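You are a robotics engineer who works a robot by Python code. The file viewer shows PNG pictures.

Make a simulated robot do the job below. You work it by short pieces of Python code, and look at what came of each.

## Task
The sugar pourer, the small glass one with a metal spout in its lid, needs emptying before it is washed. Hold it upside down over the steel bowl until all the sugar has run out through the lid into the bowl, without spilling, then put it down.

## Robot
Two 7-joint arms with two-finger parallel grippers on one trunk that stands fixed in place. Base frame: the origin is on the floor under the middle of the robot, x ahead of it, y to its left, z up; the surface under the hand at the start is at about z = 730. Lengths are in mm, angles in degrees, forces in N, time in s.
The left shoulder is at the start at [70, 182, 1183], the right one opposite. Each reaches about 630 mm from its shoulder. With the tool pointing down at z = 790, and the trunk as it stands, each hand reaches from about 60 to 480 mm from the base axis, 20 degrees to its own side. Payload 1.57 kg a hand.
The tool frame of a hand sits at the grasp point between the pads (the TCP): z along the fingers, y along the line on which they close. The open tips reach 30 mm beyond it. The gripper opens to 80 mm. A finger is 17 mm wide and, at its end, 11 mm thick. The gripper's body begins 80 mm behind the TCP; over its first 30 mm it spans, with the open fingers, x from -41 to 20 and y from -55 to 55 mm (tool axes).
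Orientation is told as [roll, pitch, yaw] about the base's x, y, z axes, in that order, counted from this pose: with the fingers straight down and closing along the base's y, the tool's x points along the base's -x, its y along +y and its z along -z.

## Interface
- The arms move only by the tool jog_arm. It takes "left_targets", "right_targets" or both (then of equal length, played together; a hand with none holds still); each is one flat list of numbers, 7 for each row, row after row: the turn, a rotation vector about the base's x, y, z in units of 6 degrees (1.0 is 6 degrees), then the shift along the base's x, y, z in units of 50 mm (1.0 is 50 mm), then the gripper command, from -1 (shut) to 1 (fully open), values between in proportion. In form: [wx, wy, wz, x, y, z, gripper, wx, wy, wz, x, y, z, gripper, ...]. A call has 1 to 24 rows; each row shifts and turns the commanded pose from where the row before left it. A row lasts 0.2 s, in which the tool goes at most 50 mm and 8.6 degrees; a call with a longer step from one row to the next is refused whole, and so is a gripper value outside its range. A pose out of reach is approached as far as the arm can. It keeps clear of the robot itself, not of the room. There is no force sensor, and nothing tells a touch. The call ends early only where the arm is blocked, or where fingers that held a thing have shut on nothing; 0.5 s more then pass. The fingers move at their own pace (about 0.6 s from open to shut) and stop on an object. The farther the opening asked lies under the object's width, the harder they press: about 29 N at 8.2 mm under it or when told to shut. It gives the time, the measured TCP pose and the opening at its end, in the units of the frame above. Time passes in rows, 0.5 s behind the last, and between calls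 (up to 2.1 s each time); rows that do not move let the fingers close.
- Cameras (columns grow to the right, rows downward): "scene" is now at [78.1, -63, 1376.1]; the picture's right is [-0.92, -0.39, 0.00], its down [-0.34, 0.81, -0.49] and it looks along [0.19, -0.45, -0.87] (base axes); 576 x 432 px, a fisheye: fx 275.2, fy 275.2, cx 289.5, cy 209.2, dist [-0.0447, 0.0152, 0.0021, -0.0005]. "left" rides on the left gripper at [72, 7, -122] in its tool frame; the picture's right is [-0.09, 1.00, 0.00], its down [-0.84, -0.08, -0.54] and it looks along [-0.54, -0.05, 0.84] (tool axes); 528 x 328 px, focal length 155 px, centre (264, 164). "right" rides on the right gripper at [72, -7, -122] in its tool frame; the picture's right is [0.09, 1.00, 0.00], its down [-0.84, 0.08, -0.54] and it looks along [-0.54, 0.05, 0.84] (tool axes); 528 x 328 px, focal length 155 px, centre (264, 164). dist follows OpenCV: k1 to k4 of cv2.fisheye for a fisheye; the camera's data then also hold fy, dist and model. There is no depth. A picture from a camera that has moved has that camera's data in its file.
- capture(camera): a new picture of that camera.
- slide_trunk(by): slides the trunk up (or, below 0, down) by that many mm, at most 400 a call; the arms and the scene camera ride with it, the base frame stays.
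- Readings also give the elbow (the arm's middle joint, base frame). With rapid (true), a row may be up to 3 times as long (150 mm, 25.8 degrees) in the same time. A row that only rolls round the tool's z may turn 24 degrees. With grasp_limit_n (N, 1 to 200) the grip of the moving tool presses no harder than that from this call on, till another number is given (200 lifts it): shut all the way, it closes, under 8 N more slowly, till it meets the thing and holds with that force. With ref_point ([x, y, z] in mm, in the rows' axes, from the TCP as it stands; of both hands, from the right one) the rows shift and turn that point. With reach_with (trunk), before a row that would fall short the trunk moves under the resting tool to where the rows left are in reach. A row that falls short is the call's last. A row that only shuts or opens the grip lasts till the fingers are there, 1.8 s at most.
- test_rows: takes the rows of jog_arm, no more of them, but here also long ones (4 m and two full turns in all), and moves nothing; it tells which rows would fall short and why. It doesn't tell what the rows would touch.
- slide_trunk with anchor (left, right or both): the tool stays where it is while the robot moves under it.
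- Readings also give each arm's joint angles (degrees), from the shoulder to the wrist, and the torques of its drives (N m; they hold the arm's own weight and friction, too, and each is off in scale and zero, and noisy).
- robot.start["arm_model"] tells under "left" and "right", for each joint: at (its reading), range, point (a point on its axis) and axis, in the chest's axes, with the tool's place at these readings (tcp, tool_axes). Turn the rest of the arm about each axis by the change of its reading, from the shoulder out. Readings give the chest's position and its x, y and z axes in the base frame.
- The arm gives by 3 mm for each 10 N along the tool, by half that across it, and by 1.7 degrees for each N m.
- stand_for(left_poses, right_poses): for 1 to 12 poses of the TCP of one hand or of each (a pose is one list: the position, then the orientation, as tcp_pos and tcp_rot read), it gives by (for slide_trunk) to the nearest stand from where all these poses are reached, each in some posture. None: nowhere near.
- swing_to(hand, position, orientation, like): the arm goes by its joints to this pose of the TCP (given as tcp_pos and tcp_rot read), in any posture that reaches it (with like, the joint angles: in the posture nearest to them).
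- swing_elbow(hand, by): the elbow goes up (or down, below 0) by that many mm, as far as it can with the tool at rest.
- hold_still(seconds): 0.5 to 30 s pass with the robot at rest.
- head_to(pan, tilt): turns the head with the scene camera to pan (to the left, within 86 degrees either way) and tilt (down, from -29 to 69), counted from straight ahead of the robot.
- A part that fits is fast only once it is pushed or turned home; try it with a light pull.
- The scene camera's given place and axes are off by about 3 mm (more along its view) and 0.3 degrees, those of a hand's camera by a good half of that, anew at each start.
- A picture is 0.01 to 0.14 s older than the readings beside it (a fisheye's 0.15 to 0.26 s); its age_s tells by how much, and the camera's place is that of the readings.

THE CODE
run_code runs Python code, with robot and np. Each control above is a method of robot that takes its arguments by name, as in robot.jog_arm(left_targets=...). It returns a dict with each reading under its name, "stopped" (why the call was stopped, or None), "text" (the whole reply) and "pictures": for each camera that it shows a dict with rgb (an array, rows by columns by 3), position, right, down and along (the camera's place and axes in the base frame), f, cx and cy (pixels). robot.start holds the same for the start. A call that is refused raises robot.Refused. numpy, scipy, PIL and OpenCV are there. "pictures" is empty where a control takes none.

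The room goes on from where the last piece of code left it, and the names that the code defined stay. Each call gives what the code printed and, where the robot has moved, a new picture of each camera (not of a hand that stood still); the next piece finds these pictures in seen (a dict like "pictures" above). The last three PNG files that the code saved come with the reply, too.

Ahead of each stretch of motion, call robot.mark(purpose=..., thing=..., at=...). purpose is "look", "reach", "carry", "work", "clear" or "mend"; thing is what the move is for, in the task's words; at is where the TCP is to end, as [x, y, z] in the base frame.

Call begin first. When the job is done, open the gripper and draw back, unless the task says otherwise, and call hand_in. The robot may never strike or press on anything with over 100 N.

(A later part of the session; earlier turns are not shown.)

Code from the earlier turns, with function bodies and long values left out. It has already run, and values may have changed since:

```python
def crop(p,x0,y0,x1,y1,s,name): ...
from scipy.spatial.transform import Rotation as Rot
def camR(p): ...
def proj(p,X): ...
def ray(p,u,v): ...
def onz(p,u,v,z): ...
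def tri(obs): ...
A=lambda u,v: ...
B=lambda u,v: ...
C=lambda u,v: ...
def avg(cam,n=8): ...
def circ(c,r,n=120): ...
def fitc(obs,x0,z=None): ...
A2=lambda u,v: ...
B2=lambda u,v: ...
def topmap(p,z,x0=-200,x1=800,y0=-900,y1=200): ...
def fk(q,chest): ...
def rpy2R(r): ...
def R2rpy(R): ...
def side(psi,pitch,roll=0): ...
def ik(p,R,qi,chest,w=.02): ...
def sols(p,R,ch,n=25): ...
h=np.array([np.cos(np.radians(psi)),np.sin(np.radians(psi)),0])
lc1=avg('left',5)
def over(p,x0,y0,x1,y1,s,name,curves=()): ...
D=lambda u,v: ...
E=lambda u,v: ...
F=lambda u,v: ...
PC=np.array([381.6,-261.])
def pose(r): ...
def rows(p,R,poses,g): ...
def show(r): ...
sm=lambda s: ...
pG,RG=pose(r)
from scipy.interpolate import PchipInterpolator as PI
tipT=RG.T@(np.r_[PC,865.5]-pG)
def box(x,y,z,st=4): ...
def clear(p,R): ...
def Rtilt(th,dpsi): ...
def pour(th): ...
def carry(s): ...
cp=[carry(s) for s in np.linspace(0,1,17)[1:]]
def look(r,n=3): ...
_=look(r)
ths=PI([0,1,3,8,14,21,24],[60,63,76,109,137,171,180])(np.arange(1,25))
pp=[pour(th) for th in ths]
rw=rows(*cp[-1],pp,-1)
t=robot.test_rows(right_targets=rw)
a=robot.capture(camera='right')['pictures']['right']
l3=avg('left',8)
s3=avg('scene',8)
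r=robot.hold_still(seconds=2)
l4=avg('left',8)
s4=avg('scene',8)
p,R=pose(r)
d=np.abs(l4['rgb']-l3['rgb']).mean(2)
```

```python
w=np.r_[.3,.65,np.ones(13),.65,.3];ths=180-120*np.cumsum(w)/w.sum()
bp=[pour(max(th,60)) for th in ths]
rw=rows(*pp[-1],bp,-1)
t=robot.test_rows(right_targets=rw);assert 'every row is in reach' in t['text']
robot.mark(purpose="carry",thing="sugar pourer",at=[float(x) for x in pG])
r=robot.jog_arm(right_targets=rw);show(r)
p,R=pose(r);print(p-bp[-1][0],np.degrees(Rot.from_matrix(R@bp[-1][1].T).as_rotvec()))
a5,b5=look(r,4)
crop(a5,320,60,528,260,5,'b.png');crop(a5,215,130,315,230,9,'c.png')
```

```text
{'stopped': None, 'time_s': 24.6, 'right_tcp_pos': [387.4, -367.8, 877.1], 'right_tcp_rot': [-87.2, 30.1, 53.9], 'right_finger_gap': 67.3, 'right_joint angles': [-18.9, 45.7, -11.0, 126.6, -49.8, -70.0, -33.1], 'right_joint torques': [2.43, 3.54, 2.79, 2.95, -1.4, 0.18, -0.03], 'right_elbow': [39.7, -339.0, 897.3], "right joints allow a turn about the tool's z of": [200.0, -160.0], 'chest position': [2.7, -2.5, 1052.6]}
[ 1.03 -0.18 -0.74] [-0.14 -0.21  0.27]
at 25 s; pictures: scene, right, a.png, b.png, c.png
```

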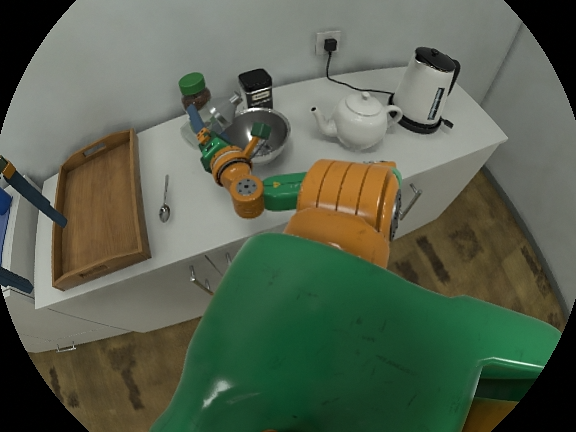

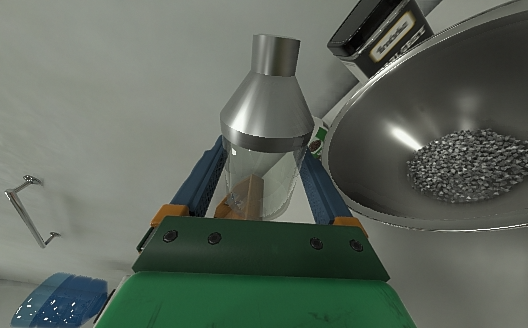

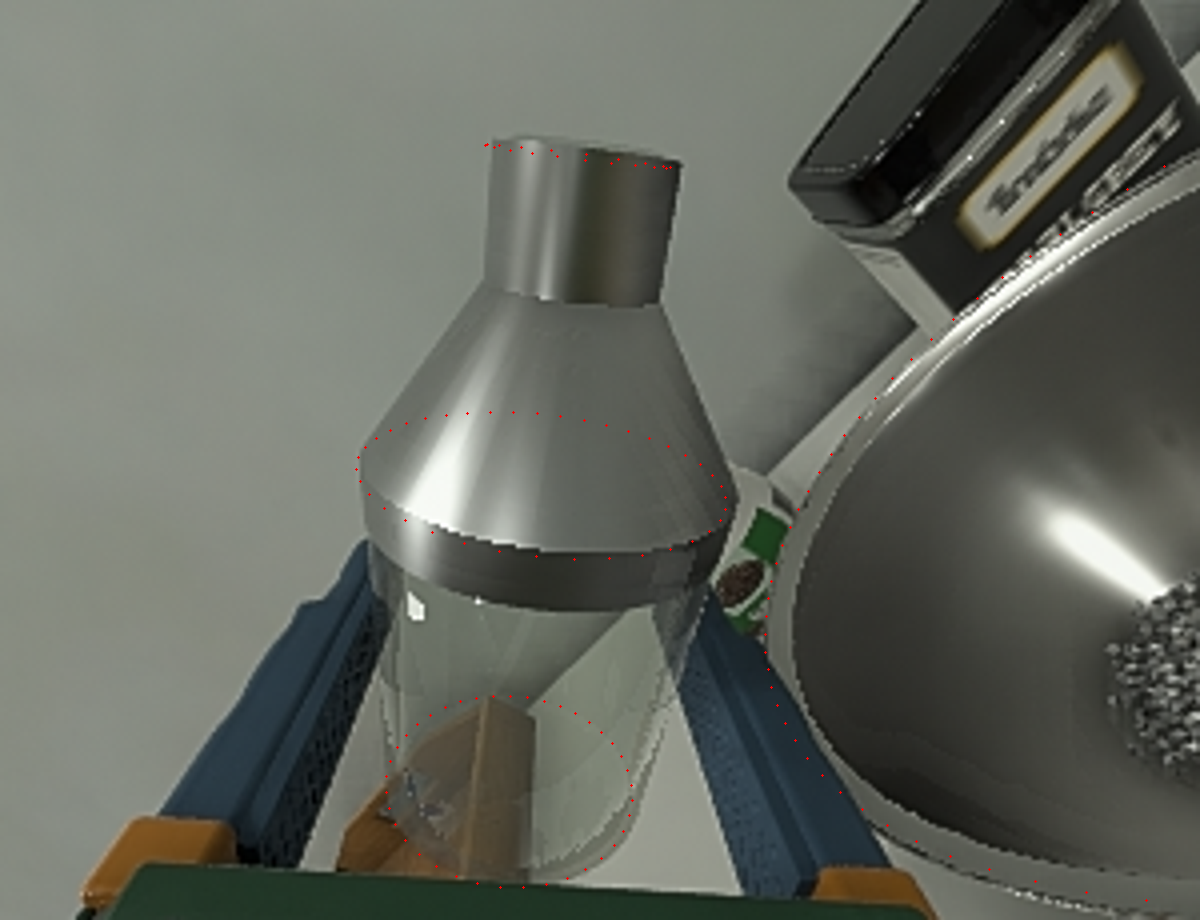

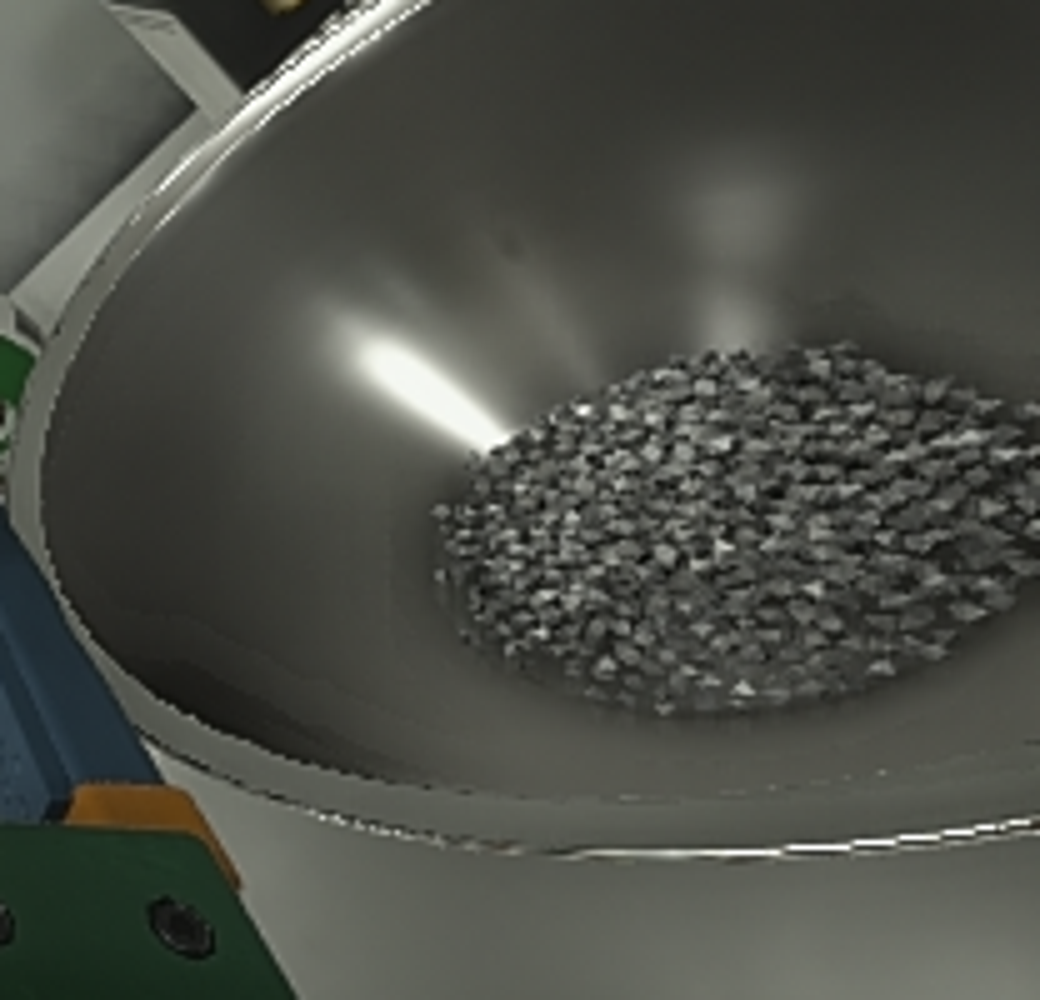

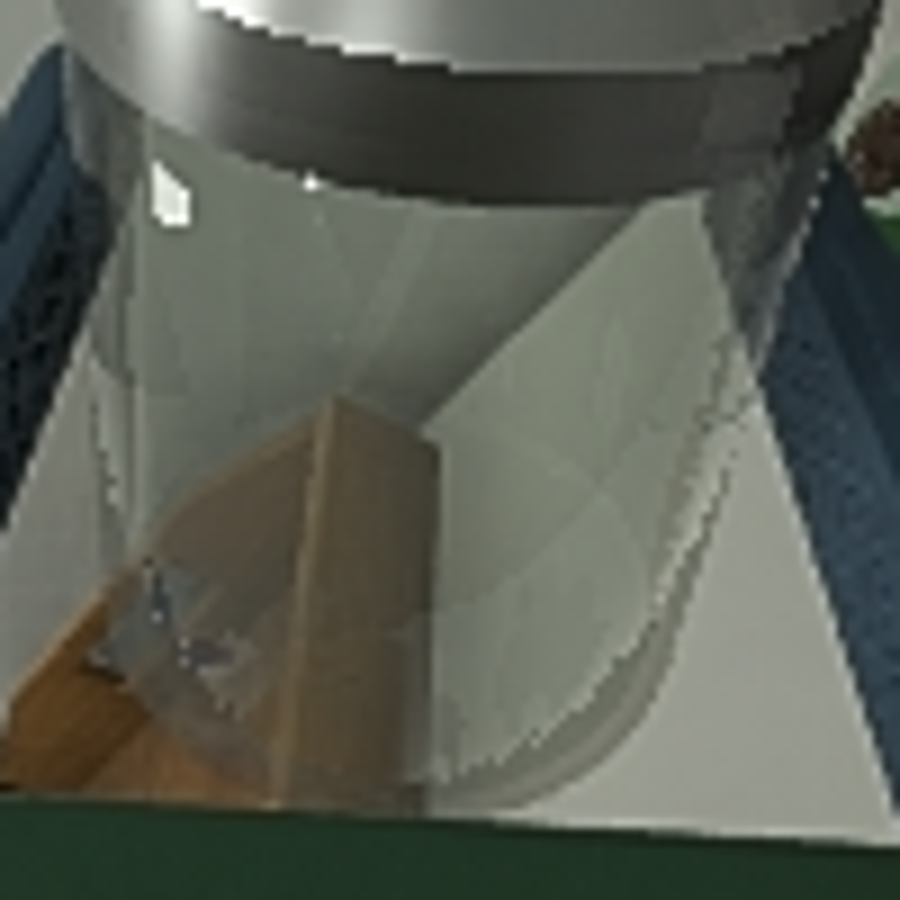

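```python
dp=[carry(s) for s in np.linspace(1,0,17)[1:]]+[(pG,RG)]
rw=rows(*bp[-1],dp,-1)
t=robot.test_rows(right_targets=rw);assert 'every row is in reach' in t['text']
robot.mark(purpose="carry",thing="sugar pourer",at=[float(x) for x in pG])
r=robot.jog_arm(right_targets=rw);show(r)
p,R=pose(r);print(p-pG,np.degrees(Rot.from_matrix(R@RG.T).as_rotvec()))
a6=avg('right',4);crop(a6,190,20,340,230,5,'a.png')
```

```text
{'stopped': None, 'time_s': 28.1, 'right_tcp_pos': [382.2, -261.2, 779.1], 'right_tcp_rot': [-0.6, 85.0, 149.7], 'right_finger_gap': 67.3, 'right_joint angles': [-7.0, 34.6, -44.3, 107.0, -69.0, -76.2, -78.0], 'right_joint torques': [1.07, 1.61, 1.31, 2.63, -0.59, -0.24, 0.06], 'right_elbow': [63.4, -291.1, 864.4], "right joints allow a turn about the tool's z of": [250.0, -100.0], 'chest position': [2.2, -1.2, 1052.9]}
[1.6 0.5 0. ] [ 0.27 -0.15  0.49]
at 28 s; pictures: scene, right, a.png
```

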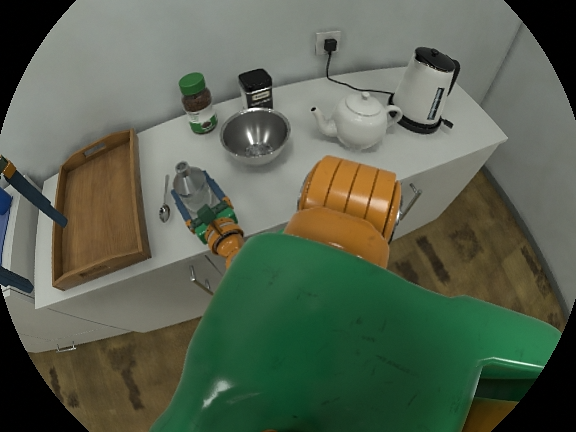

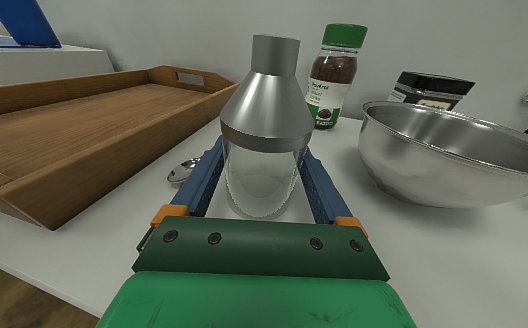

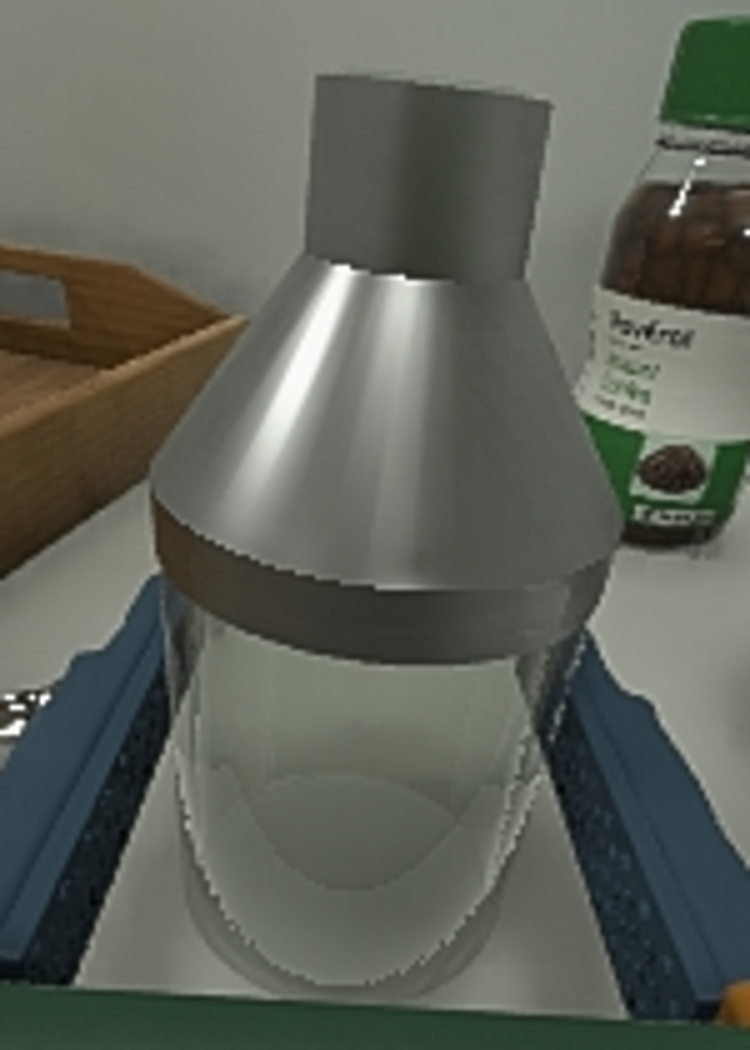

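```python
pe=pG-100*h+[0,0,45]
ps=[(pG,RG)]
for s in np.linspace(0,1,9)[1:]:
    a=sm(s);b=sm((s-.2)/.8)
    ps.append((np.r_[pG[:2]+(pe-pG)[:2]*a,pG[2]+45*b],Rot.from_rotvec(np.array([-h[1],h[0],0])*np.radians(7*b)).as_matrix()@RG))
rw=rows(pG,RG,ps,1)
t=robot.test_rows(right_targets=rw);print(t['text']);assert 'every row is in reach' in t['text']
robot.mark(purpose="clear",thing="sugar pourer",at=[float(x) for x in pe])
r=robot.jog_arm(right_targets=rw);show(r)
a7=avg('right',6);s7=avg('scene',6);l7=avg('left',6)
crop(a7,180,20,528,260,4,'a.png');crop(s7,140,60,360,250,6,'b.png');crop(l7,0,10,230,210,5,'c.png')
```

```text
every row is in reach
{'stopped': None, 'time_s': 30.6, 'right_tcp_pos': [294.8, -212.1, 823.1], 'right_tcp_rot': [0.6, 77.9, 150.8], 'right_finger_gap': 80.0, 'right_joint angles': [-20.7, 32.8, -53.6, 134.8, -77.2, -91.2, -96.7], 'right_joint torques': [0.91, 0.22, 0.56, 2.67, -1.01, 0.09, -0.01], 'right_elbow': [12.3, -286.4, 864.0], "right joints allow a turn about the tool's z of": [270.0, -80.0], 'chest position': [1.8, -1.3, 1053.3]}
at 31 s; pictures: scene, right, a.png, b.png, c.png
```

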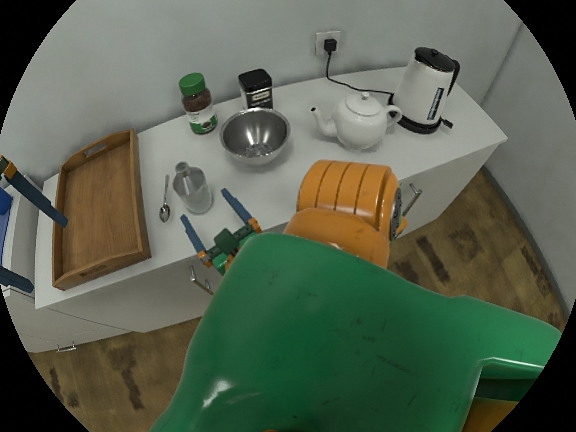

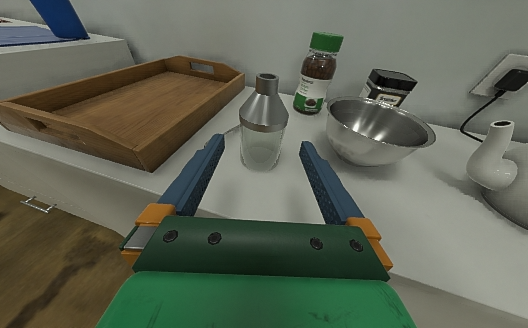

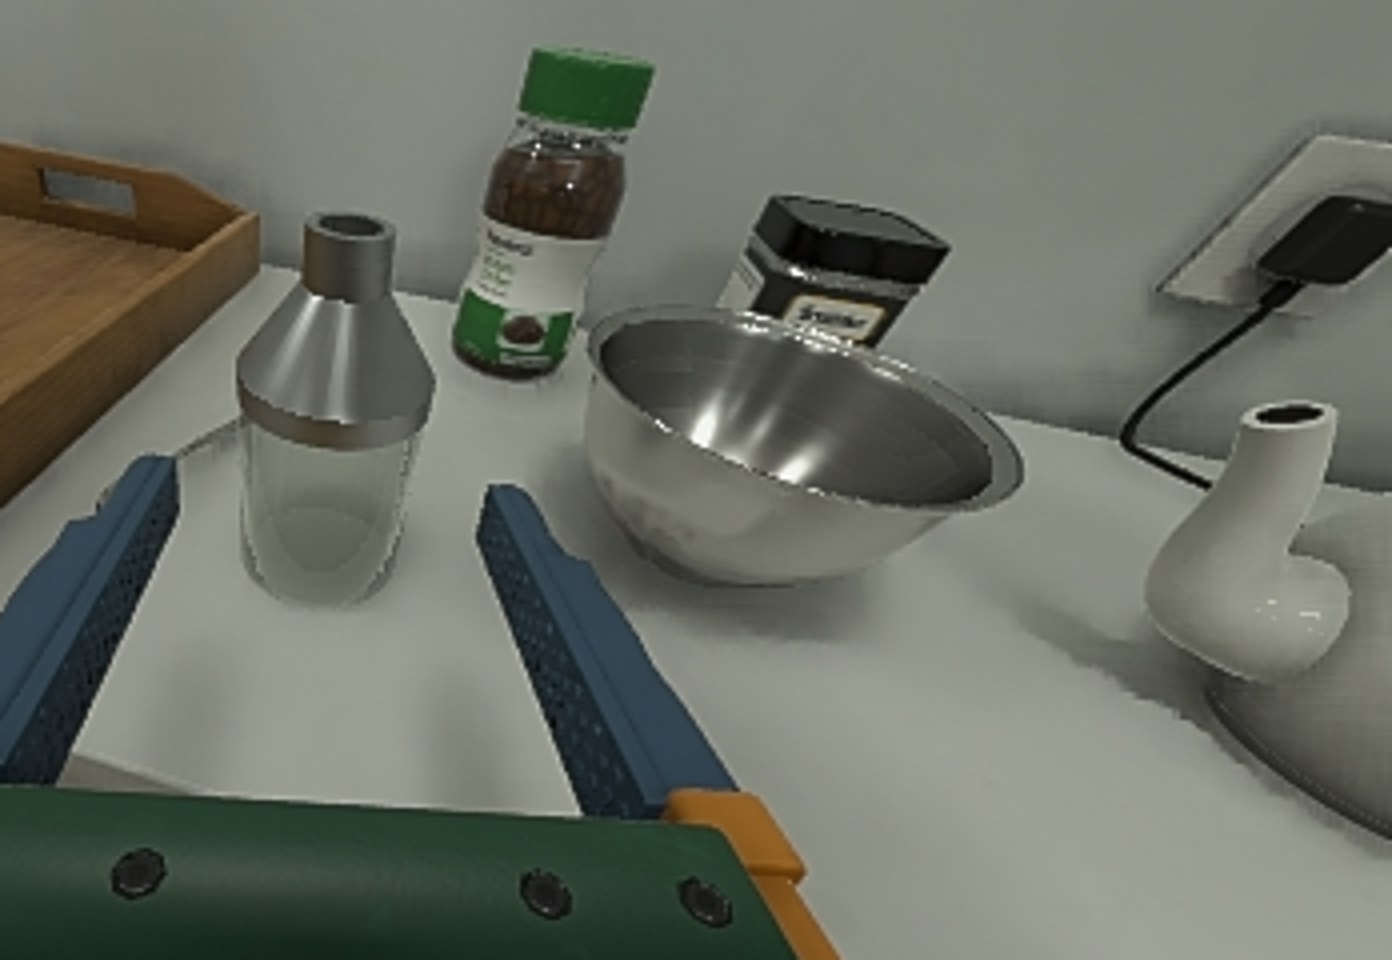

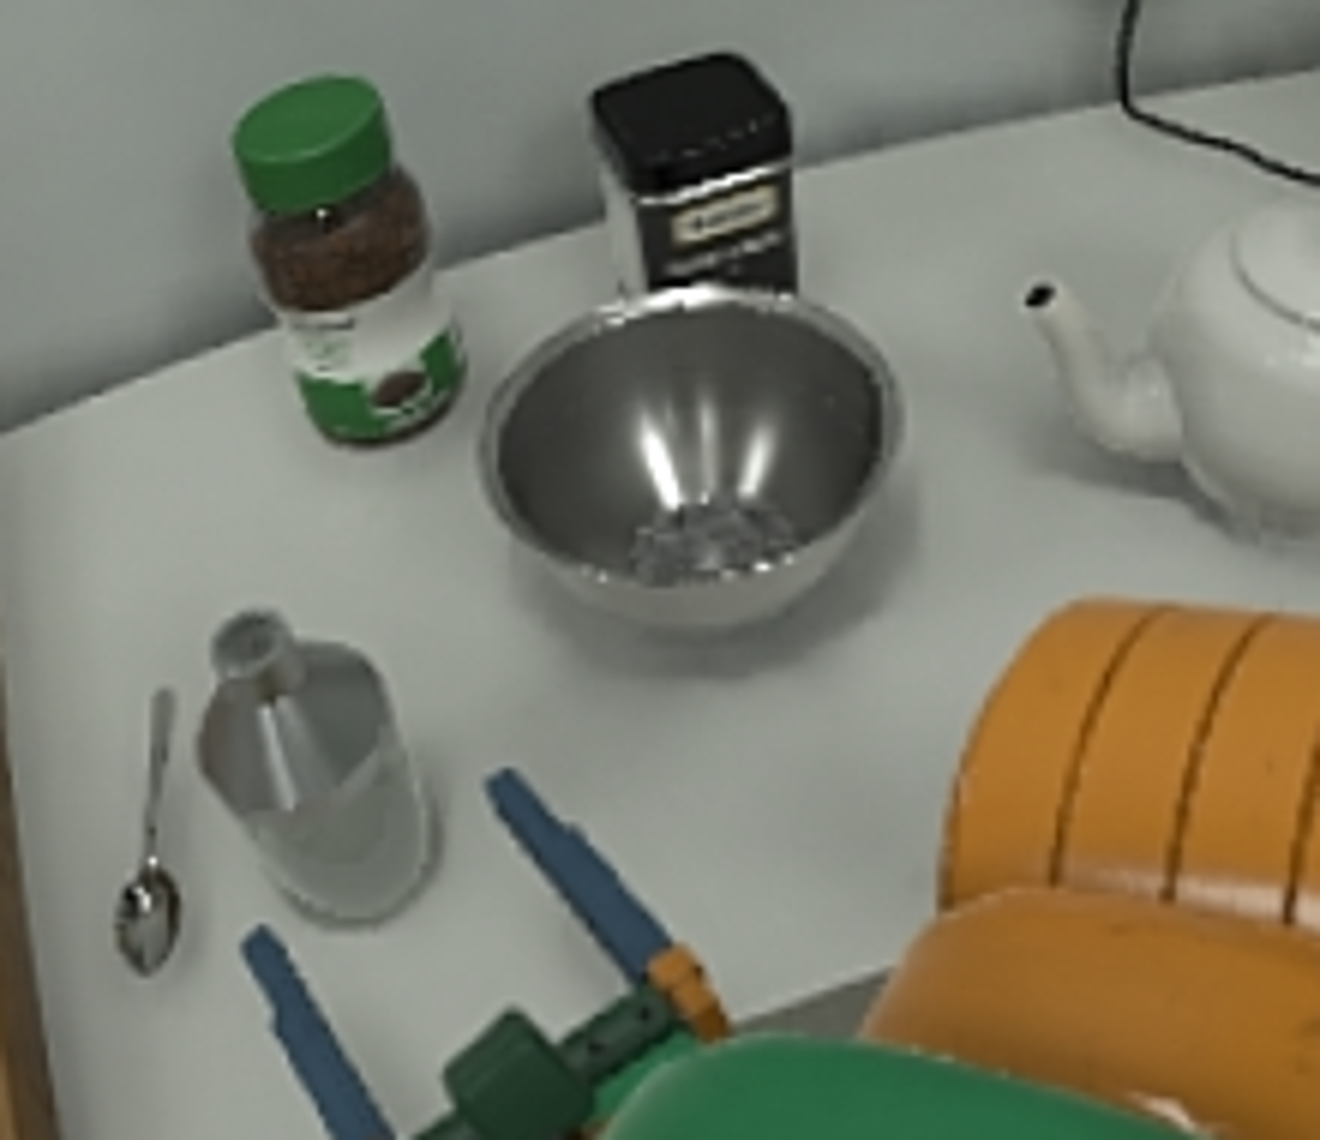

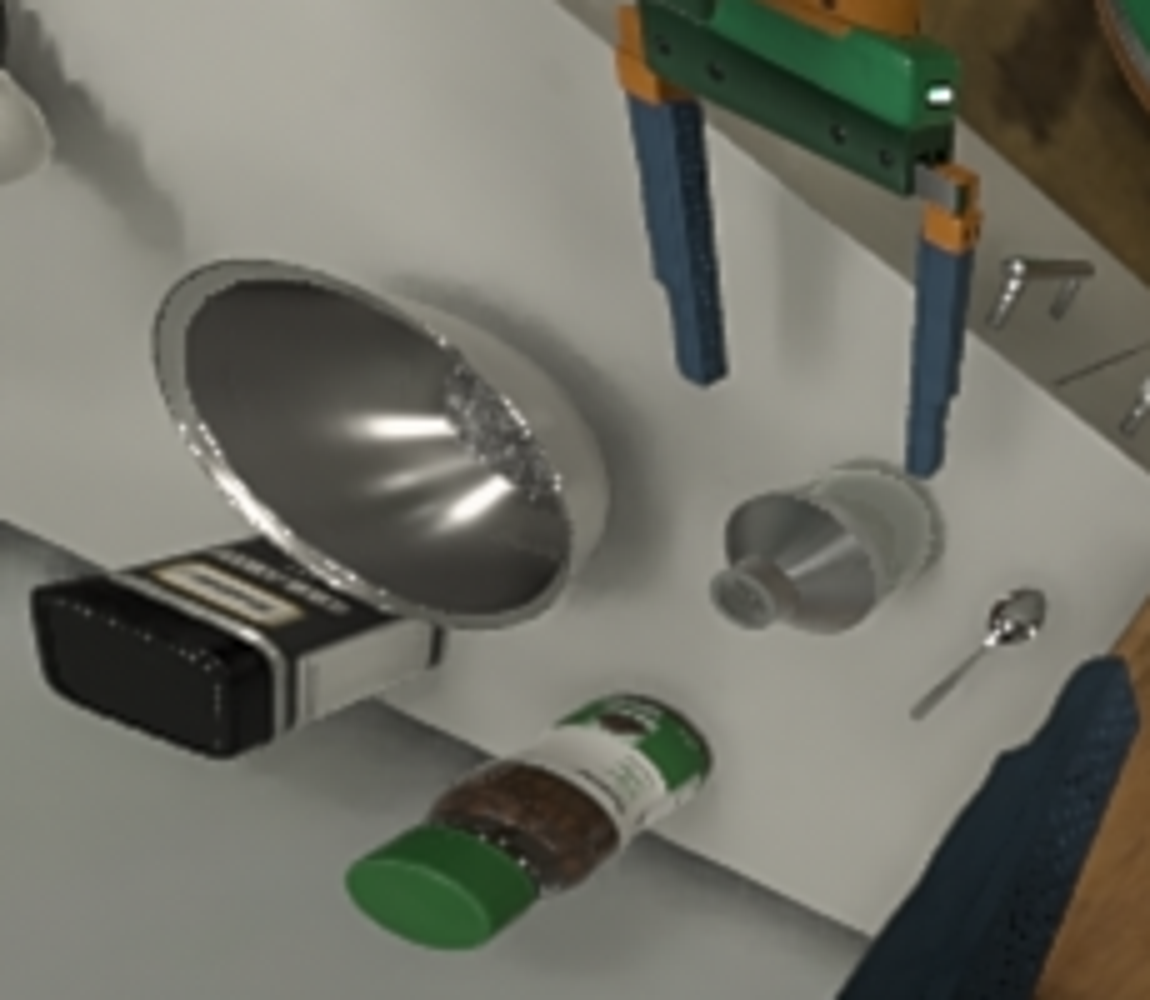

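Request:
hand_in()

```text
Handed in.
```

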